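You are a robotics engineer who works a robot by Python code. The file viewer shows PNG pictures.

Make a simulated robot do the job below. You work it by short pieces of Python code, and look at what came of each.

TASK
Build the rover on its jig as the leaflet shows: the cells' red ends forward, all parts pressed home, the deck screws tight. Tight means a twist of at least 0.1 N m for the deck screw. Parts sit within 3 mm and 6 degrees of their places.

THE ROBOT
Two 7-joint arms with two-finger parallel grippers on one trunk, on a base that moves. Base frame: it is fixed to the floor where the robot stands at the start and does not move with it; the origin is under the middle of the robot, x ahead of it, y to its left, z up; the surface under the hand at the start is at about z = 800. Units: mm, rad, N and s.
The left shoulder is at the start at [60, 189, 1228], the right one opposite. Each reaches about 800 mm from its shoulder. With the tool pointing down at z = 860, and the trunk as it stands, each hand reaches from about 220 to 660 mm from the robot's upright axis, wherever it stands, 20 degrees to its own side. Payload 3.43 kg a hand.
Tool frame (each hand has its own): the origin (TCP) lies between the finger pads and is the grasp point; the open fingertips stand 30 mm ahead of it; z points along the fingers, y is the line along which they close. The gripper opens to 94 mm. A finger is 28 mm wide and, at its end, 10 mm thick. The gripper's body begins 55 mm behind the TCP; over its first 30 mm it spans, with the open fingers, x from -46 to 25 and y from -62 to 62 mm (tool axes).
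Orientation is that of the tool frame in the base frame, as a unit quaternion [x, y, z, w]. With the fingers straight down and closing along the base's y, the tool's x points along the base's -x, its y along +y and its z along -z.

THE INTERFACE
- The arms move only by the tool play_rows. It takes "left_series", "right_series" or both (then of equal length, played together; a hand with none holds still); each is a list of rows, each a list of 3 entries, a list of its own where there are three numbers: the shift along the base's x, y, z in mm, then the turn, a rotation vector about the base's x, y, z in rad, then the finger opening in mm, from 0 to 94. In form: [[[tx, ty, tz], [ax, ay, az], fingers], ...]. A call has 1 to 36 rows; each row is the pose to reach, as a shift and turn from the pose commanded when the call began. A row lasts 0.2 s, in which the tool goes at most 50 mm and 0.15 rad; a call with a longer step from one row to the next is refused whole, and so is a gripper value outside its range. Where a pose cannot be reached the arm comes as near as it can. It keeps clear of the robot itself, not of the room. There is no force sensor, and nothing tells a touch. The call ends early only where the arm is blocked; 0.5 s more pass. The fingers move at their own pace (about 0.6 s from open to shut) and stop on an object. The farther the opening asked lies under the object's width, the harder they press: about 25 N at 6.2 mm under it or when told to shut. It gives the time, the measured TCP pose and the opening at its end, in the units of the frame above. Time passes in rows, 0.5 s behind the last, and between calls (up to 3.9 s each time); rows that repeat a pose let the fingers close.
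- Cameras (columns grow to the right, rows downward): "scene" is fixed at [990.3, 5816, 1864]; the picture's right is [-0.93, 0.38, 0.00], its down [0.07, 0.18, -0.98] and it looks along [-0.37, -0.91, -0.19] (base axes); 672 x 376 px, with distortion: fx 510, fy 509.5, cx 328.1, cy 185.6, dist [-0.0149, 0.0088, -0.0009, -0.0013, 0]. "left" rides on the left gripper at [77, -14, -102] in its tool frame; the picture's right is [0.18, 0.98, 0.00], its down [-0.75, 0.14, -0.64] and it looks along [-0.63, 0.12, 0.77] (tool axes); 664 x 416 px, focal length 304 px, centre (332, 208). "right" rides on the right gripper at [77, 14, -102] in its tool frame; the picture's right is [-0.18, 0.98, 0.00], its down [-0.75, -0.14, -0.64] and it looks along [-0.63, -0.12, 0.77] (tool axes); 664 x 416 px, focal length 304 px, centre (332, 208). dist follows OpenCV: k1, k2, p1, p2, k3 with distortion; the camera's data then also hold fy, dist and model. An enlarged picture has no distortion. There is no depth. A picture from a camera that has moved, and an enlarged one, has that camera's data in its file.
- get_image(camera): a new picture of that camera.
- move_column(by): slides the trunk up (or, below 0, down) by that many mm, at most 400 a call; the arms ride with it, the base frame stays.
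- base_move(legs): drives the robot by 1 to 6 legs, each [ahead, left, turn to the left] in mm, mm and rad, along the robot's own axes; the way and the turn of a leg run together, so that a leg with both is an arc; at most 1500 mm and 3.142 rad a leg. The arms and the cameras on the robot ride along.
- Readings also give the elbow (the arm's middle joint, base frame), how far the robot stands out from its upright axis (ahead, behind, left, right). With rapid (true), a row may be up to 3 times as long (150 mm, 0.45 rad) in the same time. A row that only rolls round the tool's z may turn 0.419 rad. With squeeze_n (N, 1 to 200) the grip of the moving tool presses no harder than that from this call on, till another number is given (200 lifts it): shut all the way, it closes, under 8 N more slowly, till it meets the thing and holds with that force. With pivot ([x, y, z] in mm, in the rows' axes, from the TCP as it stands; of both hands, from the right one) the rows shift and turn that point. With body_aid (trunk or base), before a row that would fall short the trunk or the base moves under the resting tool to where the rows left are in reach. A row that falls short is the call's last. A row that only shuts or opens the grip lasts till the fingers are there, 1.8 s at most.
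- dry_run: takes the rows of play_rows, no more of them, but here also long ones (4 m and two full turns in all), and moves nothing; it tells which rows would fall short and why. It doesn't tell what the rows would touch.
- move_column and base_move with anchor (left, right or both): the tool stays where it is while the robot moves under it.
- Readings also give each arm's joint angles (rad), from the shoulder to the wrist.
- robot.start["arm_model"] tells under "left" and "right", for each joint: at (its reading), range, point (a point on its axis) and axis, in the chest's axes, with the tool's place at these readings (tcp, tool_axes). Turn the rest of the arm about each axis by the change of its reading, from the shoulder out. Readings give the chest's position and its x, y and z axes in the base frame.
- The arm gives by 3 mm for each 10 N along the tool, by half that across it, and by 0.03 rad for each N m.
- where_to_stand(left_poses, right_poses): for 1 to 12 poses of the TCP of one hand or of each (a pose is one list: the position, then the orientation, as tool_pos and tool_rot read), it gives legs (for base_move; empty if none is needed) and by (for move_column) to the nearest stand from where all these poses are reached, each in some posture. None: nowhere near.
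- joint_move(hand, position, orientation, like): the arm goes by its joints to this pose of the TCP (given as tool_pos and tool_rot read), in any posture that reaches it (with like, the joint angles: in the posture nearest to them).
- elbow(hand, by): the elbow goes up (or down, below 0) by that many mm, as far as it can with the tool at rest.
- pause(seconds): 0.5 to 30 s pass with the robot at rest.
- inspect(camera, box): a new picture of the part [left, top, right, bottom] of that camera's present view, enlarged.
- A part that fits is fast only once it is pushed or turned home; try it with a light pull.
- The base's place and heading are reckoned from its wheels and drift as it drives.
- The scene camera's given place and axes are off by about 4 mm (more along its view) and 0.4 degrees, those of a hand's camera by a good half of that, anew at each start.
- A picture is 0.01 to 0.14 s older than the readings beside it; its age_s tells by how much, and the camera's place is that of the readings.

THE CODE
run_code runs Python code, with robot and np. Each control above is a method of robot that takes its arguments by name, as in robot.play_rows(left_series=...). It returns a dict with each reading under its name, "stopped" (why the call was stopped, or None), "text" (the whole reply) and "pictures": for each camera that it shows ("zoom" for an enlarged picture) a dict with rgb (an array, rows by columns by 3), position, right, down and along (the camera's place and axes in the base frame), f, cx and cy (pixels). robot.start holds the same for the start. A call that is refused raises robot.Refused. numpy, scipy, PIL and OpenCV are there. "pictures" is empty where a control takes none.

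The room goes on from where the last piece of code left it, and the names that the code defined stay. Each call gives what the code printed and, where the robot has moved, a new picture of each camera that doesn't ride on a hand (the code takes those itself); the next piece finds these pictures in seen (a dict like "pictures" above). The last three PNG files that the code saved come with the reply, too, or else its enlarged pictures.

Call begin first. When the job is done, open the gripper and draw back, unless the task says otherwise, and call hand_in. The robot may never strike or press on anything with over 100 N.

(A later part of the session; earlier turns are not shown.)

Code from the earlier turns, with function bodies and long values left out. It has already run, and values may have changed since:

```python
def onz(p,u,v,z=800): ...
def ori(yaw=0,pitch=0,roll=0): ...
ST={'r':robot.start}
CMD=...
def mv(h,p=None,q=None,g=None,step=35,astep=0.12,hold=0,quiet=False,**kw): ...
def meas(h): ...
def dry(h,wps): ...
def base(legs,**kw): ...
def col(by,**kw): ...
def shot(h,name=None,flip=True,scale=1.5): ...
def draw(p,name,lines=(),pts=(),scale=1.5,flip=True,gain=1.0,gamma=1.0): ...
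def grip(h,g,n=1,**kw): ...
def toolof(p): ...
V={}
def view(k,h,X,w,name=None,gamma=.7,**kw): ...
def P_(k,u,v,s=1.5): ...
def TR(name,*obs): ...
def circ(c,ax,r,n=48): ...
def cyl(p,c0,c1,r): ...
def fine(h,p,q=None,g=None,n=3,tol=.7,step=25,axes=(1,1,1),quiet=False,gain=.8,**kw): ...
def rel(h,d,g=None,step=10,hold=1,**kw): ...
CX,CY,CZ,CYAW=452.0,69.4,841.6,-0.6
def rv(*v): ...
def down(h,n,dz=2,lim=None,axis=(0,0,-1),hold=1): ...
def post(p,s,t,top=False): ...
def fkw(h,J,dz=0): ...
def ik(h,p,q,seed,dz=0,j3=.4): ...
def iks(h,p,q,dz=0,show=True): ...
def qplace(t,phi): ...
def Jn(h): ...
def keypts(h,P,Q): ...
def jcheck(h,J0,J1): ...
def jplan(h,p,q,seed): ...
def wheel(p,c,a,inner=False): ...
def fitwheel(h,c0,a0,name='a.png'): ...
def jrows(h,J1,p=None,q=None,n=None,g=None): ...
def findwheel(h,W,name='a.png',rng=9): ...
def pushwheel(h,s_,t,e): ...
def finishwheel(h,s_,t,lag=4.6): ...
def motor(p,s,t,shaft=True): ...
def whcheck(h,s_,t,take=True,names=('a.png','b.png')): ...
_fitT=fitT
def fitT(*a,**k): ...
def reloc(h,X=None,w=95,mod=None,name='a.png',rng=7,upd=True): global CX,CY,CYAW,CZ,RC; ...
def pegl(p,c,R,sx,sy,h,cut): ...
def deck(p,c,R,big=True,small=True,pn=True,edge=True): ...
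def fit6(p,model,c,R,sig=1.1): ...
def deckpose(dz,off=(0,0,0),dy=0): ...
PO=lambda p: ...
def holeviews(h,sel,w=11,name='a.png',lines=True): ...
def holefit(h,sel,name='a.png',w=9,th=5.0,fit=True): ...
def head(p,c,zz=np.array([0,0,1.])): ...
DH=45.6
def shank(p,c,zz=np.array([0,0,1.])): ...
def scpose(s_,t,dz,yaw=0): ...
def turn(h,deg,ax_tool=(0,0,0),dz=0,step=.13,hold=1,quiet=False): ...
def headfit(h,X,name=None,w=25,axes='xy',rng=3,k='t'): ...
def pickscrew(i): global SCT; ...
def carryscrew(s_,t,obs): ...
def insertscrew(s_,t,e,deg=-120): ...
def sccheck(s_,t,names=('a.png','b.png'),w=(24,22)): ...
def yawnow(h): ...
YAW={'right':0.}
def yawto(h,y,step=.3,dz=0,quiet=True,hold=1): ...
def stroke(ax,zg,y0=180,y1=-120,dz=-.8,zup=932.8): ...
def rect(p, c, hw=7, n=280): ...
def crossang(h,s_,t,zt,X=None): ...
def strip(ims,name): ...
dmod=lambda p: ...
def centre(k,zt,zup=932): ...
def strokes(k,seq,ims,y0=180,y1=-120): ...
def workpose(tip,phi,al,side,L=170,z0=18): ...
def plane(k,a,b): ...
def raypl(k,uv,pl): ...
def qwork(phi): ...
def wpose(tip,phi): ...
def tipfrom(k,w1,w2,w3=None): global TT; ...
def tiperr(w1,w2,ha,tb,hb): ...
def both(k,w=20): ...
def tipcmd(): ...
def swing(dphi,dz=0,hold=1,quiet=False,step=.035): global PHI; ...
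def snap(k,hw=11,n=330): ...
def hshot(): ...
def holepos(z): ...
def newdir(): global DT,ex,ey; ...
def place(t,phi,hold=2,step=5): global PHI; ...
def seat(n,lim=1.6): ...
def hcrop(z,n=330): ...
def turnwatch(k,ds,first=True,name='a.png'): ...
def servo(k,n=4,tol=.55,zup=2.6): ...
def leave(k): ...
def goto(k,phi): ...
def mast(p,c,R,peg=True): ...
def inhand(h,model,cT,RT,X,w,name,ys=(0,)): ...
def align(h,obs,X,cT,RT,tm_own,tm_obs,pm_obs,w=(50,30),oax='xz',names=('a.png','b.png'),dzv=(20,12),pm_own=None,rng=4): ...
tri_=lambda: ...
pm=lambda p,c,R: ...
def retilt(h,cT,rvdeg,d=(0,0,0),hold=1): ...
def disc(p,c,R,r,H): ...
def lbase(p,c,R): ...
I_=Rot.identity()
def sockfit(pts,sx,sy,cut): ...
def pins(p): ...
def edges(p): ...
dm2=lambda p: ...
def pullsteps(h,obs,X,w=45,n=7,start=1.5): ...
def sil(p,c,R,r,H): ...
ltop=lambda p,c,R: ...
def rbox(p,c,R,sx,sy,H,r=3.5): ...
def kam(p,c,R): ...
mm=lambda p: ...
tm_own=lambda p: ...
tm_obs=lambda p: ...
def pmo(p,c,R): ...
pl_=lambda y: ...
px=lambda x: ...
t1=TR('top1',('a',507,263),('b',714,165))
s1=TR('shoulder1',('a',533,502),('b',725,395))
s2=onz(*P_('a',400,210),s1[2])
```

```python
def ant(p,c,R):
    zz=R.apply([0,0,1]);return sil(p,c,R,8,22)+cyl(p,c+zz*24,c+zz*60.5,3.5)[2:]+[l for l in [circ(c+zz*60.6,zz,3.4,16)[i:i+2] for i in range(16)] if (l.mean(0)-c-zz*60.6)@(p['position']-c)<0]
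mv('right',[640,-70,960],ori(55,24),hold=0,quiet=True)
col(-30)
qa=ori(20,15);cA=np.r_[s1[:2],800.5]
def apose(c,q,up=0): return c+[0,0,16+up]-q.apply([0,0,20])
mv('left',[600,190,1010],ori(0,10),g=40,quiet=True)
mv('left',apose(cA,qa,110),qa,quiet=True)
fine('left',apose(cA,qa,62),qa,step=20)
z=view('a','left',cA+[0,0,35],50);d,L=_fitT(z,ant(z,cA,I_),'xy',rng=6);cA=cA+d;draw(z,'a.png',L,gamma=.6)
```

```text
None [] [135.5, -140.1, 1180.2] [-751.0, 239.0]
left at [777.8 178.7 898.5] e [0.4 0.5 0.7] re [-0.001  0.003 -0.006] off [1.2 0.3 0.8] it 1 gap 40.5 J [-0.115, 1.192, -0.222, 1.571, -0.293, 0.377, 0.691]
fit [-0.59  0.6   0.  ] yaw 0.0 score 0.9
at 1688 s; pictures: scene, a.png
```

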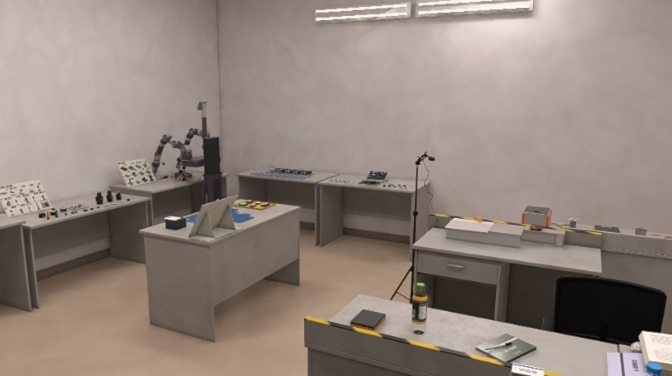

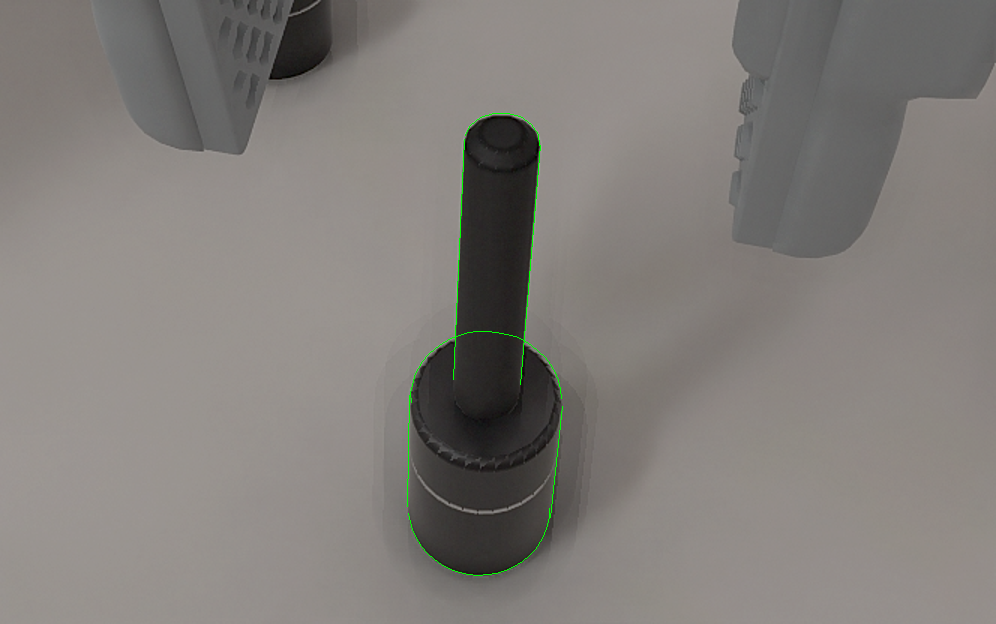

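```python
def pickant(cA,qa):
    off=CMD['left'][0]-meas('left')[0]
    mv('left',apose(cA,qa,25)+off*.7,qa,g=36,step=12,hold=1,quiet=True)
    z=view('a','left',cA+[0,0,30],50);d,L=_fitT(z,ant(z,cA,I_),'xy',rng=3);cA=cA+d
    fine('left',apose(cA,qa,1),qa,g=30,step=8)
    z=view('a','left',cA+[0,0,30],50);d,L=_fitT(z,ant(z,cA,I_),'xy',rng=3);cA=cA+d;P,Q=toolof(z);t=Q.inv().apply(cA+[0,0,16]-P);print('in tool',t.round(1))
    if abs(t[1])>.7:rel('left',Q.apply([0,t[1]*.8,0]),hold=2,quiet=True)
    grip('left',20,3,quiet=True);grip('left',0,1,quiet=True);grip('left',0,2)
    P,Q=meas('left');cT=Q.inv().apply(cA-P);RT=Q.inv()
    rel('left',[0,0,20],step=7,hold=0,quiet=True);rel('left',[-15,-10,75],step=15,hold=1,quiet=True)
    z,cT,RT=inhand('left',ant,cT,RT,CMD['left'][0],50,'a.png');return cT,RT
cT,RT=pickant(cA,qa)
```

```text
fit [ 0.86 -0.59  0.  ] yaw 0.0 score 0.84
left at [776.7 178.6 836.6] e [-0.9  0.3 -0.2] re [0.002 0.    0.004] off [-0.4  0.4 -0.7] it 2 gap 30.5 J [-0.115, 1.332, -0.18, 1.466, -0.38, 0.307, 0.785]
fit [-1.33 -0.31  0.  ] yaw 0.0 score 0.84
in tool [-0.3 -0.4 21. ]
left pos [776.5 178.8 836.6] err [-0.8  0.2  0.5] rerr [-0.004  0.004  0.001] gap 15.0 J [-0.112, 1.328, -0.18, 1.47, -0.361, 0.298, 0.766] t 1694.3
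inhand 0.66 [ 4.4  0.1 35.6] world rot [-1.7 -0.7  0.5]
at 1697 s; pictures: scene, a.png
```

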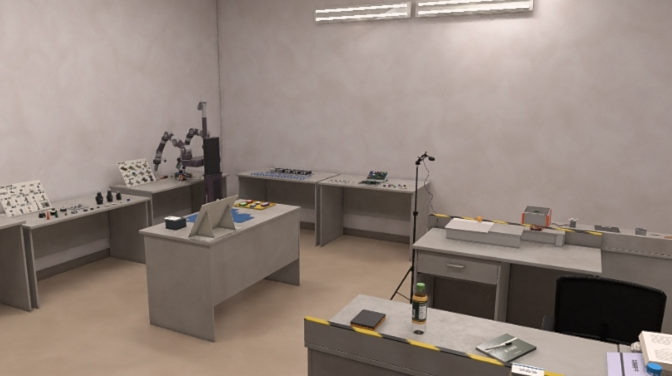

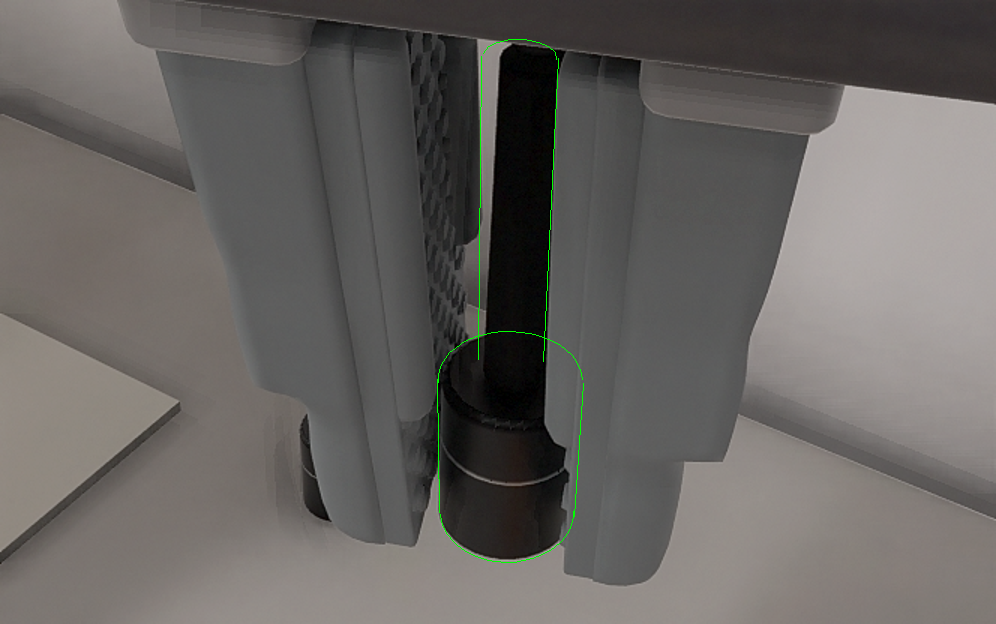

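```python
RT=ori(20,15).inv()
def antv(p,c,R):
    zz=R.apply([0,0,1]);return sil(p,c,R,8,22)[:]+cyl(p,c+zz*24,c+zz*58,3.5)[2:]
z=V['h'];P,Q=toolof(z);c0=P+Q.apply([4,-.3,36.3]);L=[l for l in antv(z,c0,Q*RT) if Q.inv().apply(l.mean(0)-P)[1]>-2 or (l[:,2].max()<c0[2]+2)]
d,L=_fitT(z,L,'xy',rng=1.5);cT=Q.inv().apply(c0+d-P);print(cT.round(1))
mv('left',[640,150,1010],ori(0,15),quiet=True)
mv('right',[560,-120,970],ori(80,28),quiet=True)
mv('right',[512,-100,928],ori(90,32),hold=1)
mv('left',[580,110,1010],ori(-116,15))
qp=ori(-116,15);PN=rv(52,-22,DH)
mv('left',PN+[6,0,75]-qp.apply(cT),qp,quiet=True)
mv('left',PN+[4,0,40]-qp.apply(cT),qp,step=12,hold=2)
dm3=lambda p:pins(p)+[edges(p)[0],edges(p)[2]]+sil(p,rv(6,0,DH),I_,24,18)+head(p,rv(44.2,49.8,DH+4))
reloc('left',rv(45,-5,DH+10),70,dm3,name='a.png',rng=9)
PN=rv(52,-22,DH);zb=view('b','right',PN+[0,0,22],45,'b.png')
```

```text
fit [-0.3  0.6  0. ] yaw 0.0 score 0.87
[ 4.1  0.4 36.3]
right pos [ 508.4 -101.2  927. ] err [-3.6 -1.2 -1. ] rerr [ 0.007 -0.     0.001] gap 94.2 J [0.162, -0.099, 1.375, 1.6, 1.075, 0.648, -2.7] t 1701.2
left pos [ 580.5  110.7 1011. ] err [0.5 0.7 1. ] rerr [ 0.003 -0.001 -0.004] gap 15.0 J [-0.15, 0.531, 0.059, 2.058, 0.426, 0.623, -2.274] t 1704.9
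left pos [513.3  57.8 963.6] err [-2.2 -0.5  0.3] rerr [ 0.004 -0.003  0.001] gap 15.0 J [-0.347, 0.487, 0.243, 2.175, 0.773, 0.37, -2.452] t 1707.1
fit [-1.47 -0.79  0.  ] yaw 0.0 score 0.42
fit [0.01 0.04 0.  ] yaw -0.11 score 0.42
456.57321059870253 75.77132311851224 -1.63
at 1707 s; pictures: scene, a.png, b.png
```

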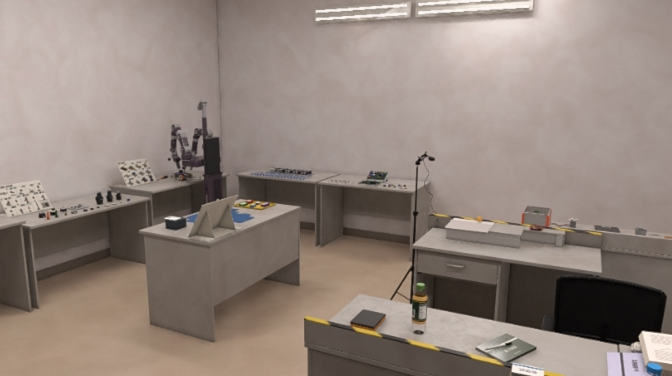

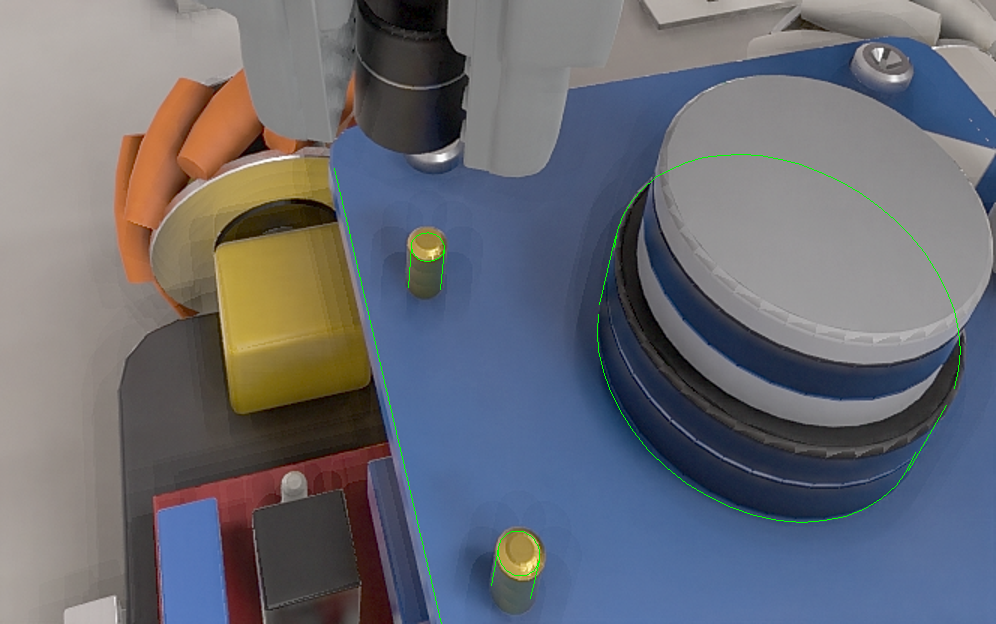

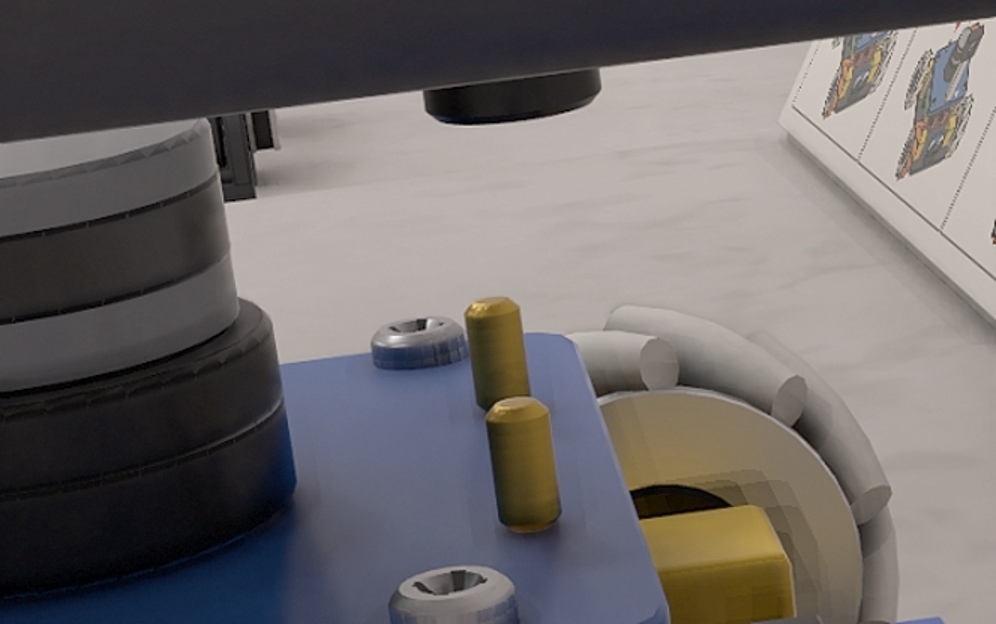

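```python
def pinm(p,X): return cyl(p,X+[0,0,.5],X+[0,0,10.5],2.85)[2:]+[l for l in [circ(X+[0,0,.3],[0,0,1],2.7,12)[i:i+2] for i in range(12)] if (l.mean(0)-X)[:2]@(p['position']-X)[:2]>0]
def foot(p,c,R):
    zz=R.apply([0,0,1]);C=circ(c+.6*zz,zz,7.9,32)
    return [C[i:i+2] for i in range(32) if (C[i]-c-.6*zz)@(p['position']-C[i])>0]+cyl(p,c+zz*.6,c+zz*8,8)[2:]
def antalign(PN,tm_own,n=4,zt=14.5):
    for i in range(n):
        e=align('left','right',PN,cT,RT,tm_own,lambda p:pinm(p,PN),foot,w=(45,28),pm_own=antv,dzv=(12,14),rng=3)
        if np.abs(e[:2]).max()<.55:break
        rel('left',[-.8*e[0],-.8*e[1],(zt-e[2])*.8],hold=2,quiet=True)
    return e
P,Q=meas('left');rel('left',PN+[0,0,17]-(P+Q.apply(cT)),step=7,hold=2)
tm_own=lambda p:pinm(p,PN)+pinm(p,rv(52,22,DH))+[edges(p)[0]]+[l for l in sil(p,rv(6,0,DH),I_,24,18) if l[:,2].min()<CZ+DH+3]
e=antalign(PN,tm_own)
```

```text
left pos [512.   57.9 940.3] err [-0.   0.2  0.3] rerr [ 0.002 -0.002  0.001] gap 15.0 J [-0.351, 0.513, 0.328, 2.124, 0.897, 0.332, -2.58] t 1708.3
own [ 1.2 -1.1 17.7] obs [ 0.9 -1.1 16.5] rot [   0.2    0.  -134.5]
FUSED [ 0.91 -1.8  16.7 ]
own [-0.2 -0.8 16.3] obs [ 0.1 -0.8 14.9] rot [   0.3    0.  -134.3]
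FUSED [-0.2  -1.67 15.19]
own [ 1.3  0.9 15. ] obs [ 0.9  0.9 12.8] rot [   0.1    0.1 -134.4]
FUSED [ 0.85 -0.45 13.25]
own [-0.4  0.6 15.5] obs [-0.   0.6 14.3] rot [   0.2    0.1 -134.4]
FUSED [-0.32 -0.03 14.59]
at 1710 s; pictures: scene, a.png, b.png
```

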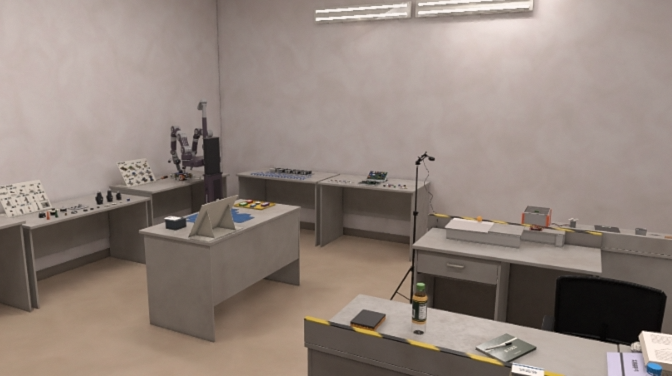

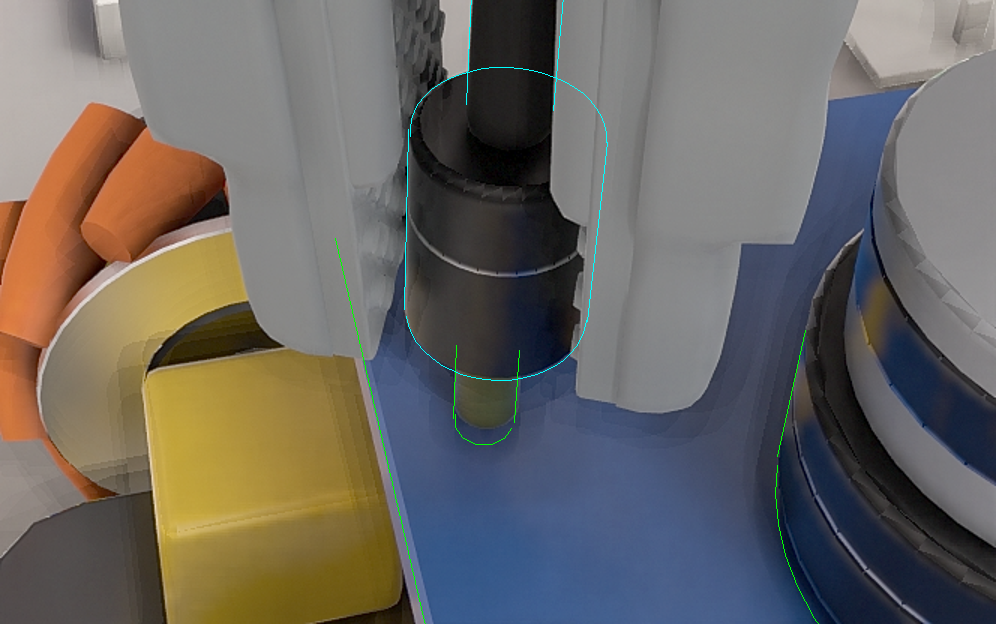

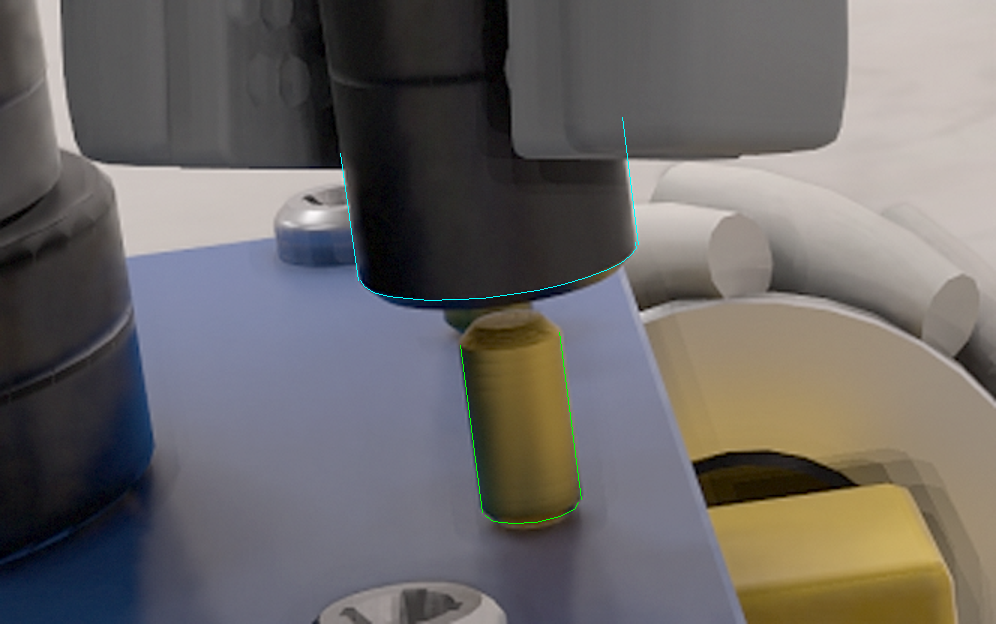

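```python
rel('left',[.1,-.9,0],hold=1,quiet=True)
down('left',14,1.8,lim=7.5)
zb=view('b','right',PN+[0,0,10],28,'b.png')
```

```text
cmd [510.9  59.9 936.9] at [511.2  60.  936.9] err [ 0.3  0.1 -0. ] lag -0.0 rerr [ 0.003 -0.001 -0.002] gap 15.0
 cmd [510.9  59.9 935.1] at [510.8  60.4 935.2] err [-0.1  0.5  0.1] lag 0.1 rerr [ 0.002 -0.002  0.001] gap 15.0
 cmd [510.9  59.9 933.3] at [511.2  59.8 933.3] err [ 0.3 -0.1 -0. ] lag -0.0 rerr [ 0.002 -0.002  0.001] gap 15.0
 cmd [510.9  59.9 931.5] at [510.8  57.5 930.4] err [-0.1 -2.5 -1.1] lag -1.1 rerr [ 0.004 -0.003  0.001] gap 15.0
 cmd [510.9  59.9 929.7] at [511.   58.7 928.4] err [ 0.1 -1.2 -1.3] lag -1.3 rerr [-0.    -0.006 -0.001] gap 15.0
 cmd [510.9  59.9 927.9] at [511.   59.4 928.1] err [ 0.1 -0.5  0.2] lag 0.2 rerr [ 0.002 -0.005 -0.001] gap 15.0
 cmd [510.9  59.9 926.1] at [510.9  58.  925.6] err [ 0.  -1.9 -0.5] lag -0.5 rerr [ 0.003 -0.001 -0.002] gap 15.0
 cmd [510.9  59.9 924.3] at [510.2  58.3 924.3] err [-0.7 -1.7 -0. ] lag -0.0 rerr [ 0.003 -0.001  0.   ] gap 15.0
 cmd [510.9  59.9 922.5] at [510.3  58.2 924.4] err [-0.6 -1.7  1.9] lag 1.9 rerr [ 0.002 -0.002 -0.001] gap 15.0
 cmd [510.9  59.9 920.7] at [510.2  58.3 924.4] err [-0.7 -1.7  3.7] lag 3.7 rerr [-0.    -0.005  0.001] gap 15.0
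 cmd [510.9  59.9 918.9] at [510.2  58.3 924.3] err [-0.7 -1.7  5.4] lag 5.4 rerr [-0.003 -0.006  0.002] gap 15.0
 cmd [510.9  59.9 917.1] at [511.2  58.4 924.5] err [ 0.4 -1.5  7.4] lag 7.4 rerr [-0.003 -0.006  0.002] gap 15.1
 cmd [510.9  59.9 915.3] at [510.6  59.  921.2] err [-0.3 -0.9  5.9] lag 5.9 rerr [-0.003 -0.006  0.002] gap 15.1
 cmd [510.9  59.9 913.5] at [510.   59.6 920.9] err [-0.8 -0.3  7.4] lag 7.4 rerr [-0.003 -0.006 -0.003] gap 15.5
at 1719 s; pictures: scene, b.png
```

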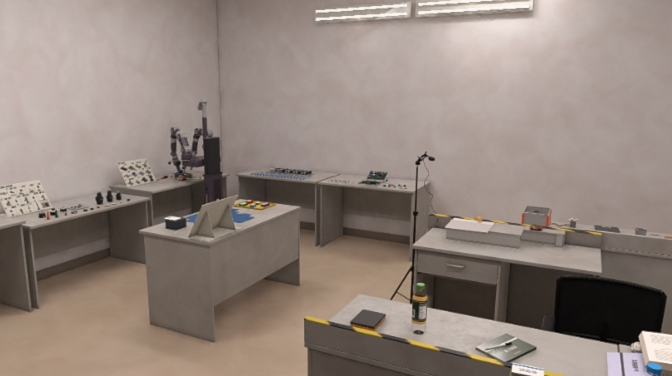

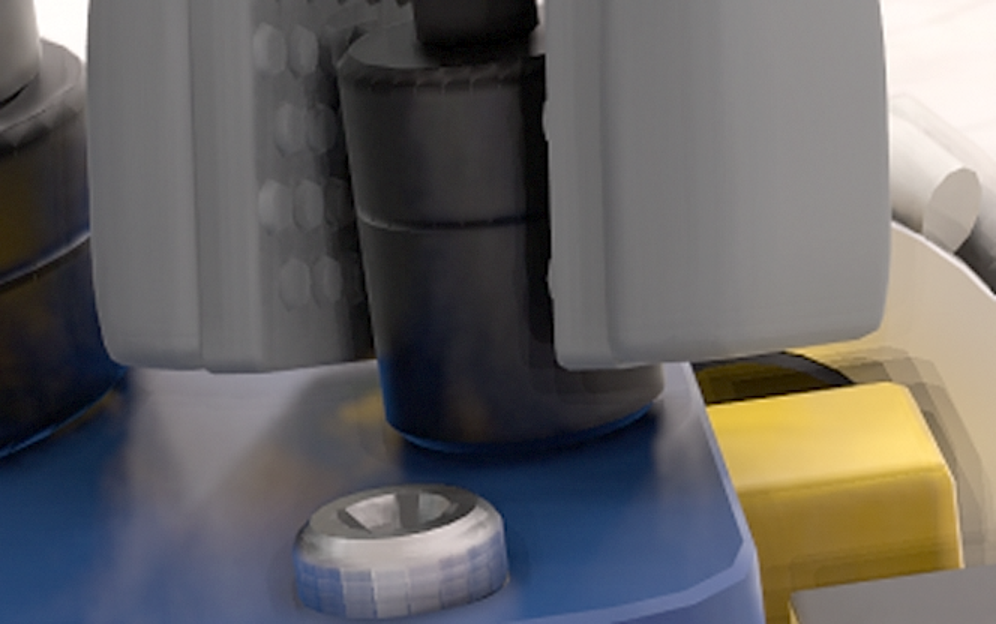

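```python
z0=pullsteps('left','right',PN+[0,0,8],w=40,n=4)
```

```text
pull -0.5 moved 0.0
 pull 0.5 moved 0.0
 pull 1.5 moved 0.1
 pull 2.5 moved 3.1
at 1722 s; pictures: scene, a.png
```

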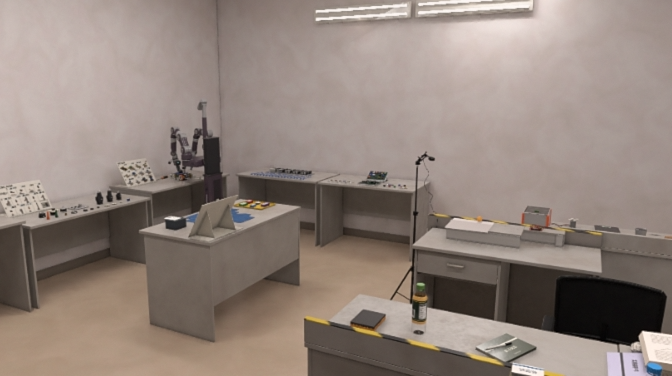

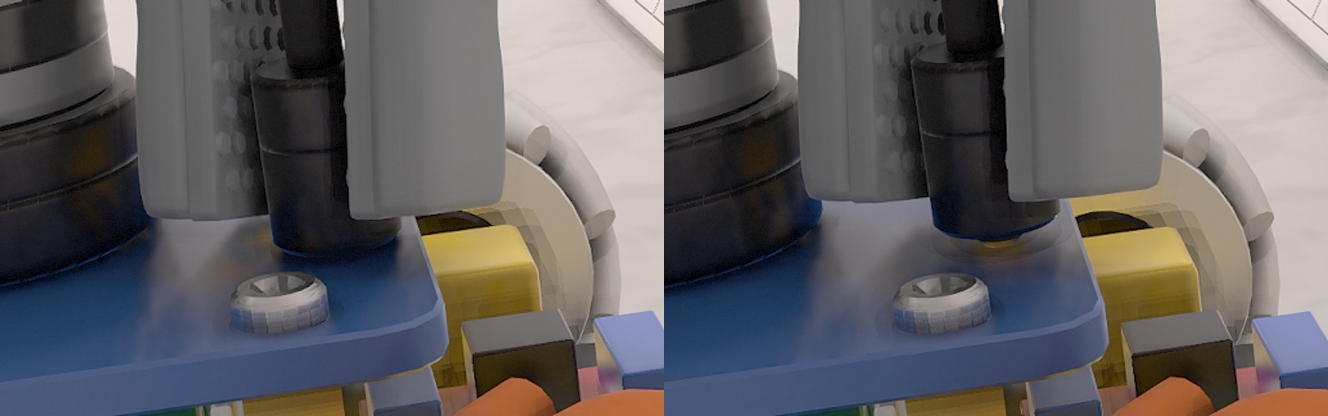

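```python
down('left',5,1.8,lim=4.5)
z0=meas('left')[0][2];rel('left',[0,0,z0-.5-CMD['left'][0][2]],step=3,hold=1,quiet=True)
grip('left',20,3,quiet=True);rel('left',[0,0,5],step=3,hold=1,quiet=True);grip('left',0,1,quiet=True);grip('left',0,2)
down('left',5,1.5,lim=5.2)
z0=pullsteps('left','right',PN+[0,0,8],w=40,n=2)
rel('left',[0,0,z0-5-CMD['left'][0][2]],step=3,hold=2);rel('left',[0,0,4.5],step=3,hold=1,quiet=True)
grip('left',23,3,quiet=True)
rel('left',[0,0,22],step=6,hold=0,quiet=True);grip('left',30,1,quiet=True);rel('left',[3,6,60],step=10,hold=0,quiet=True)
zb=view('b','right',PN+[0,0,12],32,'b.png')
```

```text
cmd [510.9  59.9 921.6] at [510.3  59.2 922.2] err [-0.5 -0.7  0.6] lag 0.6 rerr [ 0.003 -0.001 -0.002] gap 14.9
 cmd [510.9  59.9 919.8] at [511.8  59.5 921.3] err [ 0.9 -0.4  1.5] lag 1.5 rerr [ 0.002 -0.002  0.001] gap 14.9
 cmd [510.9  59.9 918. ] at [511.8  59.5 921.3] err [ 0.9 -0.4  3.3] lag 3.3 rerr [ 0.001 -0.004 -0.001] gap 14.9
 cmd [510.9  59.9 916.2] at [511.7  59.6 921.2] err [ 0.9 -0.4  5. ] lag 5.0 rerr [-0.002 -0.005 -0.003] gap 14.9
left pos [511.3  59.  925.7] err [ 0.4 -0.9  0. ] rerr [ 0.003 -0.001  0.   ] gap 15.0 J [-0.347, 0.518, 0.407, 2.07, 0.962, 0.314, -2.653] t 1727.5
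 cmd [510.9  59.9 924.2] at [511.4  59.  925.8] err [ 0.5 -0.9  1.6] lag 1.6 rerr [ 0.003 -0.001  0.   ] gap 15.0
 cmd [510.9  59.9 922.7] at [511.4  59.  925.8] err [ 0.5 -0.9  3.1] lag 3.1 rerr [ 0.    -0.001  0.001] gap 15.0
 cmd [510.9  59.9 921.2] at [511.4  59.  925.7] err [ 0.5 -0.9  4.5] lag 4.5 rerr [ 0.    -0.001  0.001] gap 15.0
 cmd [510.9  59.9 919.7] at [511.4  59.  925.5] err [ 0.5 -0.9  5.8] lag 5.8 rerr [-0.001 -0.003 -0.001] gap 15.0
 pull -0.5 moved 0.2
 pull 0.5 moved 0.2
left pos [511.5  59.1 925.5] err [ 0.6 -0.8  5. ] rerr [-0.002 -0.005 -0.001] gap 15.0 J [-0.34, 0.51, 0.426, 2.058, 0.974, 0.318, -2.672] t 1732.5
at 1738 s; pictures: scene, a.png, b.png
```

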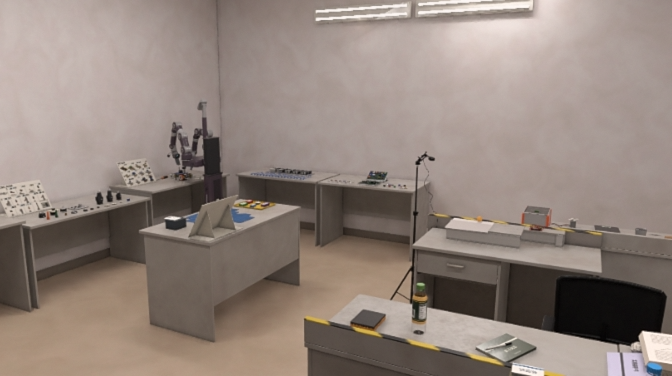

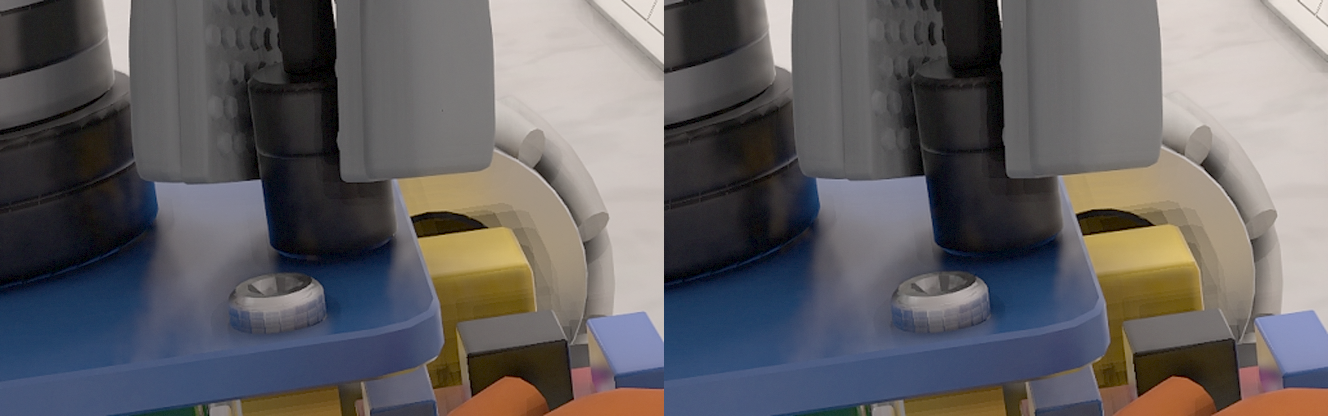

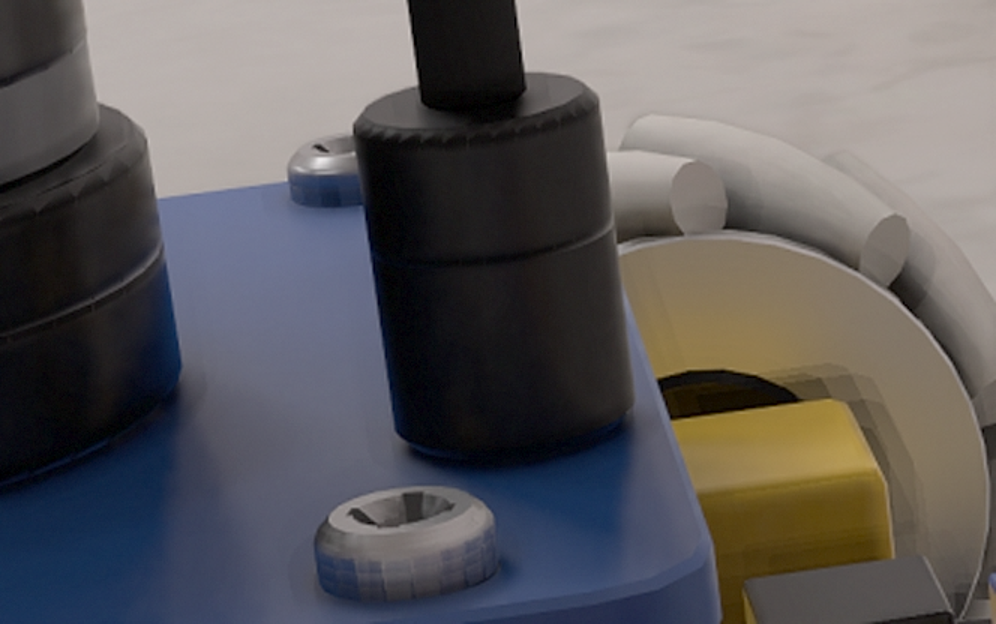

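```python
mv('left',[600,120,1020],g=36,quiet=True)
qa=ori(28,17);cA=np.r_[s2[:2],800.5]
mv('left',[620,140,1010],qa,quiet=True)
mv('left',[740,185,950],qa,hold=1)
V['c']=shot('left','c.png')
r=dry('left',[(apose(cA,qa,u),qa) for u in(62,30,0)])
```

```text
left pos [739.7 185.5 950.7] err [-0.3  0.5  0.7] rerr [ 0.002  0.002 -0.002] gap 36.2 J [-0.129, 0.853, 0.065, 1.66, -0.487, 0.351, 1.023] t 1745.3
every row is in reach
at 1745 s; pictures: scene, c.png
```

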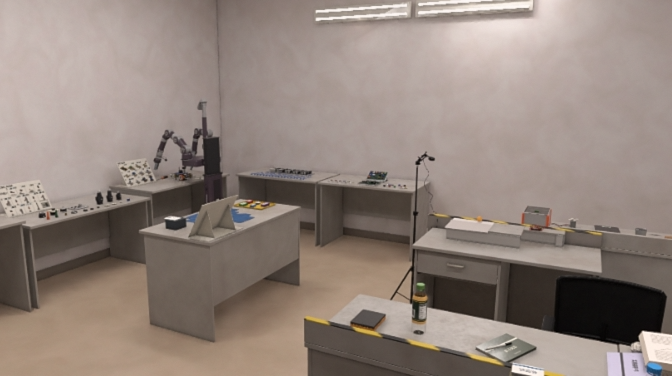

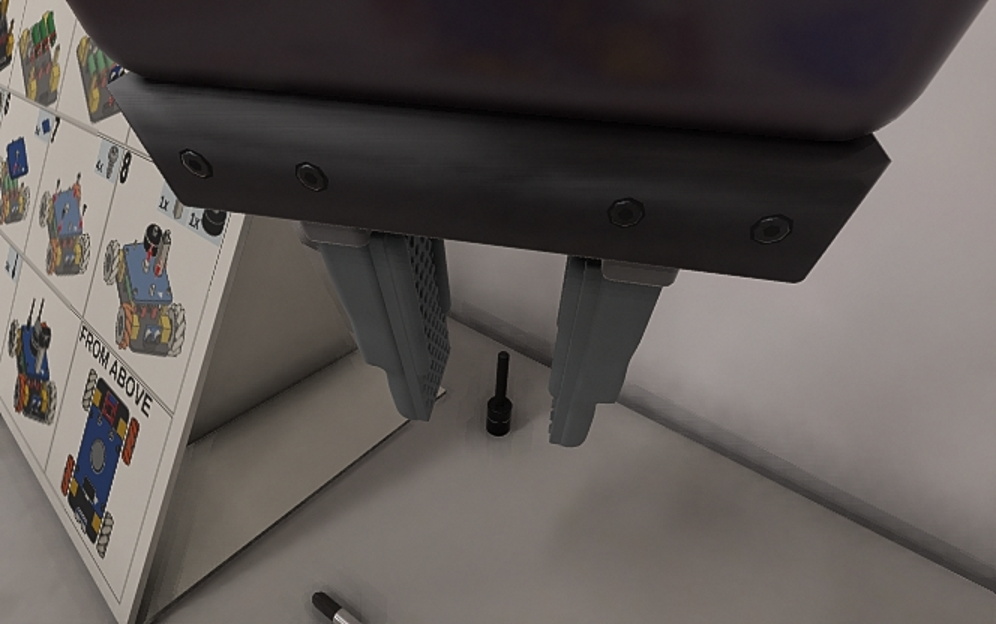

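```python
print('gusset',onz(*P_('c',190,443),803).round(0),onz(*P_('c',355,350),803).round(0),'board edge',raypl('c',(243,215),pl_(293)).round(0),raypl('c',(145,600),pl_(293)).round(0))
fine('left',apose(cA,qa,62),qa,step=20)
z=view('a','left',cA+[0,0,35],50);d,L=_fitT(z,ant(z,cA,I_),'xy',rng=6);cA=cA+d;draw(z,'a.png',L,gamma=.6)
pr=shot('right','b.png')
```

```text
gusset [699. 374. 803.] [818. 375. 803.] board edge [728. 293. 960.] [649. 293. 811.]
left at [824.5 241.  897.1] e [-0.3  0.3 -0.5] re [-0.001  0.003 -0.004] off [0. 0. 0.] it 0 gap 36.2 J [-0.007, 1.232, -0.051, 1.196, -0.267, 0.511, 0.677]
fit [-2.3  -0.07  0.  ] yaw 0.0 score 0.86
at 1747 s; pictures: scene, a.png, b.png
```

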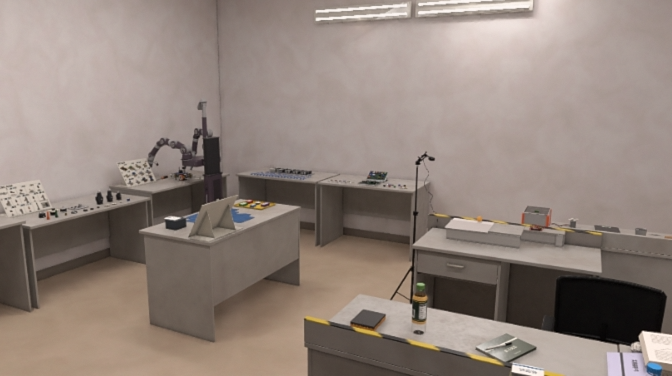

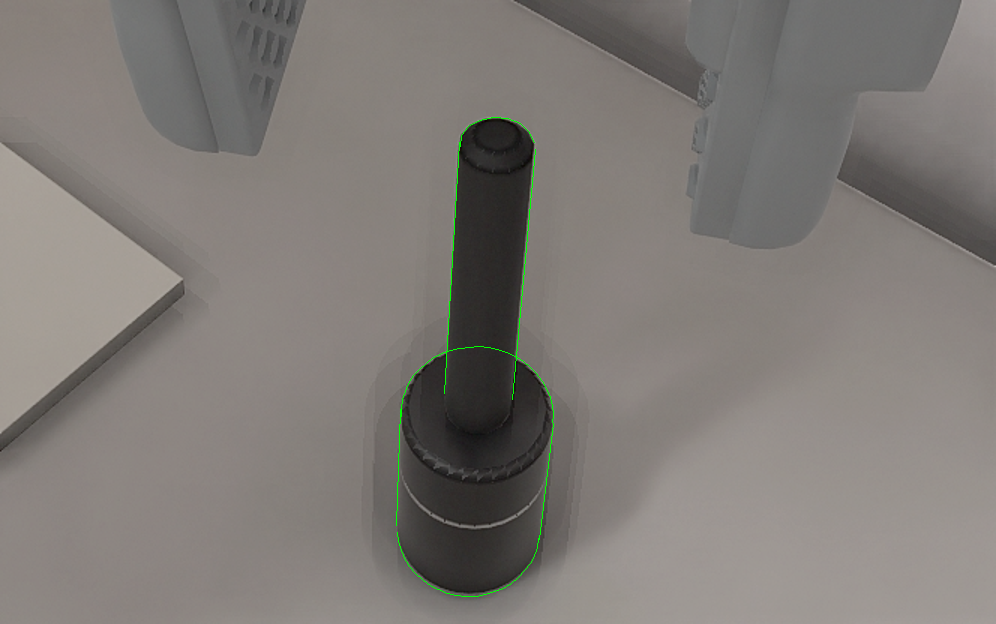

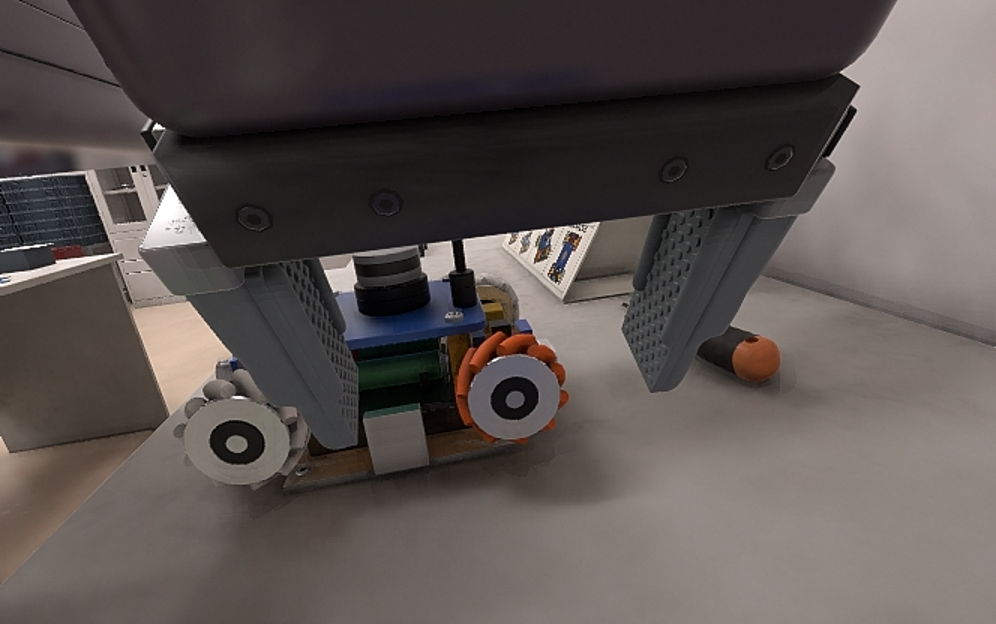

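```python
def apose(c,q,up=0): return c+[0,0,18+up]-q.apply([0,0,20])
def pickant(cA,qa):
    off=CMD['left'][0]-meas('left')[0]
    mv('left',apose(cA,qa,25)+off*.7,qa,g=36,step=12,hold=1,quiet=True)
    z=view('a','left',cA+[0,0,30],50);d,L=_fitT(z,ant(z,cA,I_),'xy',rng=3);cA=cA+d
    if not fine('left',apose(cA,qa,1),qa,g=30,step=8):return None,None
    z=view('a','left',cA+[0,0,30],50);d,L=_fitT(z,ant(z,cA,I_),'xy',rng=3);cA=cA+d;P,Q=toolof(z);t=Q.inv().apply(cA+[0,0,18]-P);print('in tool',t.round(1))
    if abs(t[1])>.7:rel('left',Q.apply([0,t[1]*.8,0]),hold=2,quiet=True)
    grip('left',20,3,quiet=True);grip('left',0,1,quiet=True);grip('left',0,2)
    P,Q=meas('left');cT=Q.inv().apply(cA-P);RT=Q.inv()
    rel('left',[0,0,15],step=7,hold=0,quiet=True);rel('left',[-40,-55,75],step=15,hold=1,quiet=True)
    z=view('h','left',CMD['left'][0],50);P,Q=toolof(z);cT[1]=.2;c0=P+Q.apply(cT);L=[l for l in antv(z,c0,Q*RT) if Q.inv().apply(l.mean(0)-P)[1]>-2 or (l[:,2].max()<c0[2]+2)]
    d,L=_fitT(z,L,'xy',rng=1.5);cT=Q.inv().apply(c0+d-P);print(cT.round(1));draw(z,'a.png',L,gamma=.6);return cT,RT
cT,RT=pickant(cA,qa)
J,e,er=ik('right',np.array([600,-100,928.]),ori(100,32),Jn('right'));print(J.round(2),e,er)
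mv('right',[600,-100,928],ori(100,32),hold=1)
PN=rv(52,22,DH);zb=view('b','right',PN+[0,0,14],45,'b.png')
```

```text
fit [ 1.67 -0.29  0.  ] yaw 0.0 score 0.84
left at [823.8 240.1 837.1] e [-0.3 -0.2 -1.5] re [ 0.002  0.002 -0.002] off [ 0.7  0.3 -0. ] it 2 gap 30.1 J [-0.007, 1.379, -0.031, 1.077, -0.291, 0.468, 0.705]
fit [-0.29 -0.15  0.  ] yaw 0.0 score 0.87
in tool [ 1.6  0.1 18.8]
left pos [823.7 240.1 837. ] err [-1.1 -0.5 -1.6] rerr [ 0.001  0.004 -0.002] gap 15.0 J [-0.007, 1.381, -0.031, 1.075, -0.291, 0.471, 0.703] t 1753.5
fit [-1.51 -0.76  0.  ] yaw 0.0 score 0.88
[ 6.4  0.2 36.2]
[ 0.12  0.67  0.4   1.8   0.97  0.67 -2.73] 4.1536523908595185e-10 4.815050950555802e-12
right pos [597.  -98.2 927.8] err [-3.   1.8 -0.2] rerr [ 0.001 -0.001 -0.004] gap 94.2 J [0.11, 0.271, 1.133, 1.279, 0.806, 0.792, -2.498] t 1757.7
at 1758 s; pictures: scene, a.png, b.png
```

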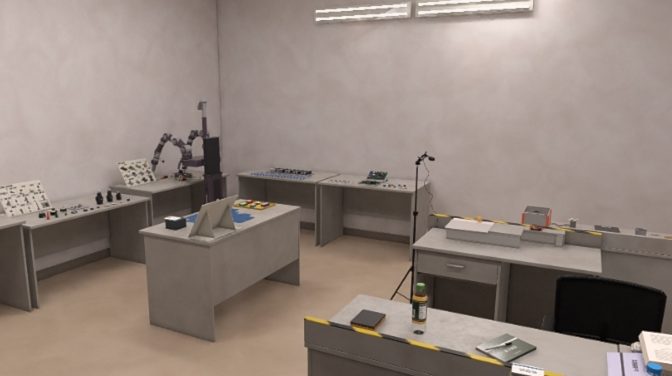

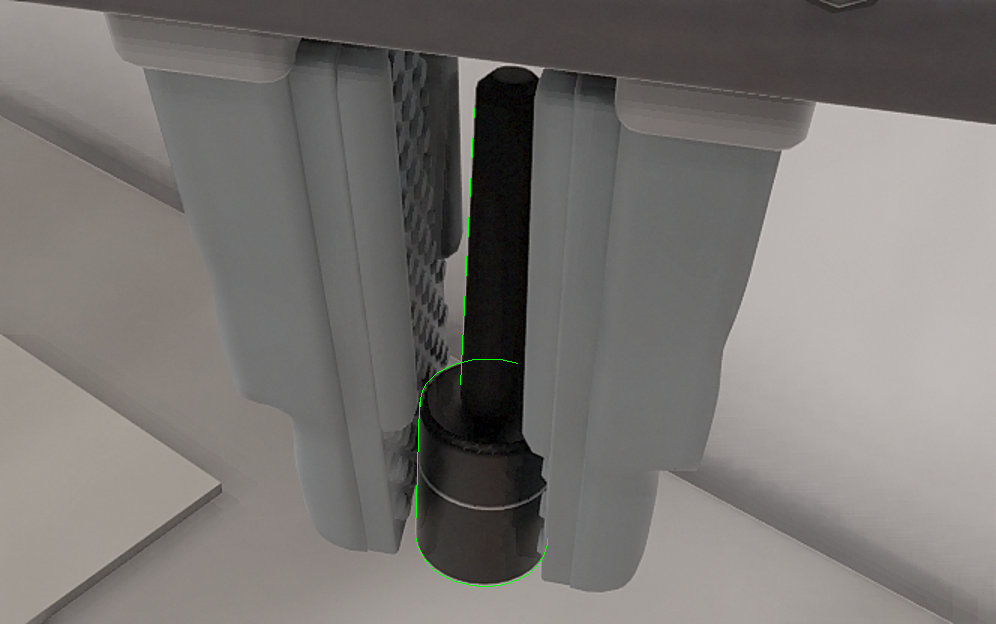

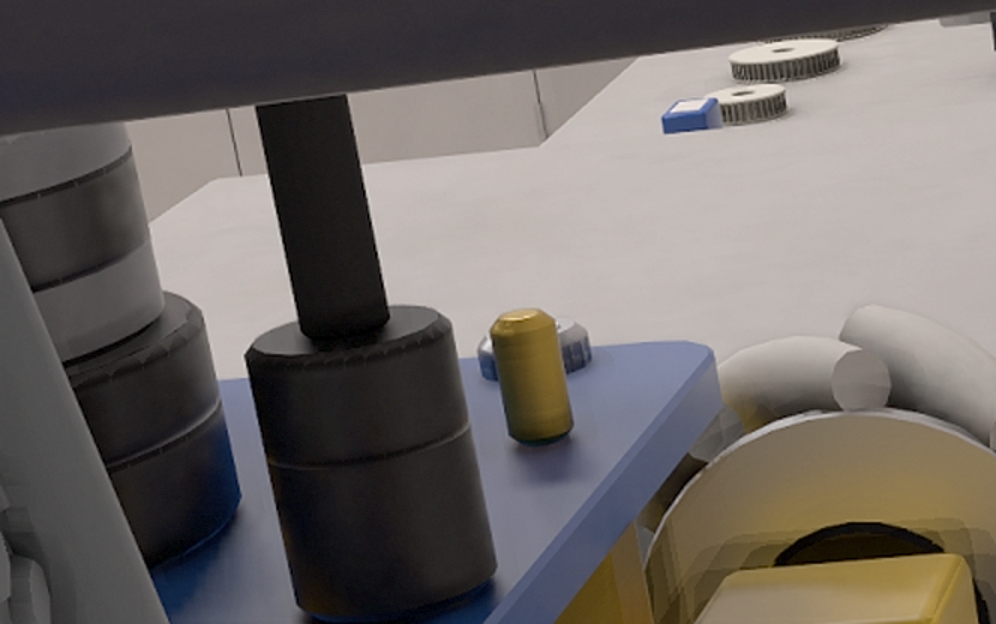

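```python
mv('left',[700,150,1000],quiet=True)
mv('left',[610,140,1010],ori(0,17),quiet=True)
qp=ori(-62,17)
mv('left',[570,130,1010],qp,quiet=True)
mv('left',PN+[3,4,75]-qp.apply(cT),qp,quiet=True)
mv('left',PN+[2,2,30]-qp.apply(cT),qp,step=12,hold=2)
P,Q=meas('left');rel('left',PN+[0,0,17]-(P+Q.apply(cT)),step=7,hold=2,quiet=True)
tm_own=lambda p:pinm(p,PN)[:2]+head(p,rv(44.2,49.8,DH+4))[:1]+[edges(p)[0],edges(p)[2]]+[l for l in sil(p,rv(6,0,DH),I_,24,18) if l[:,2].min()<CZ+DH+3]
e=antalign(PN,tm_own)
```

```text
left pos [509.7 101.4 954.5] err [ 0.8 -0.7  0.8] rerr [ 0.001 -0.002 -0.001] gap 15.0 J [-0.222, 0.054, 0.726, 2.15, 1.485, 0.23, -2.356] t 1766.7
own [-2.5 -1.4 15.1] obs [-2.3 -1.4 12.9] rot [ -0.2  -0.2 -88.4]
FUSED [-1.77 -2.62 13.33]
own [-0.8  2.3 17.1] obs [-0.4  2.3 13.5] rot [ -0.2  -0.2 -88.3]
FUSED [ 0.44  0.2  14.16]
at 1769 s; pictures: scene, a.png, b.png
```

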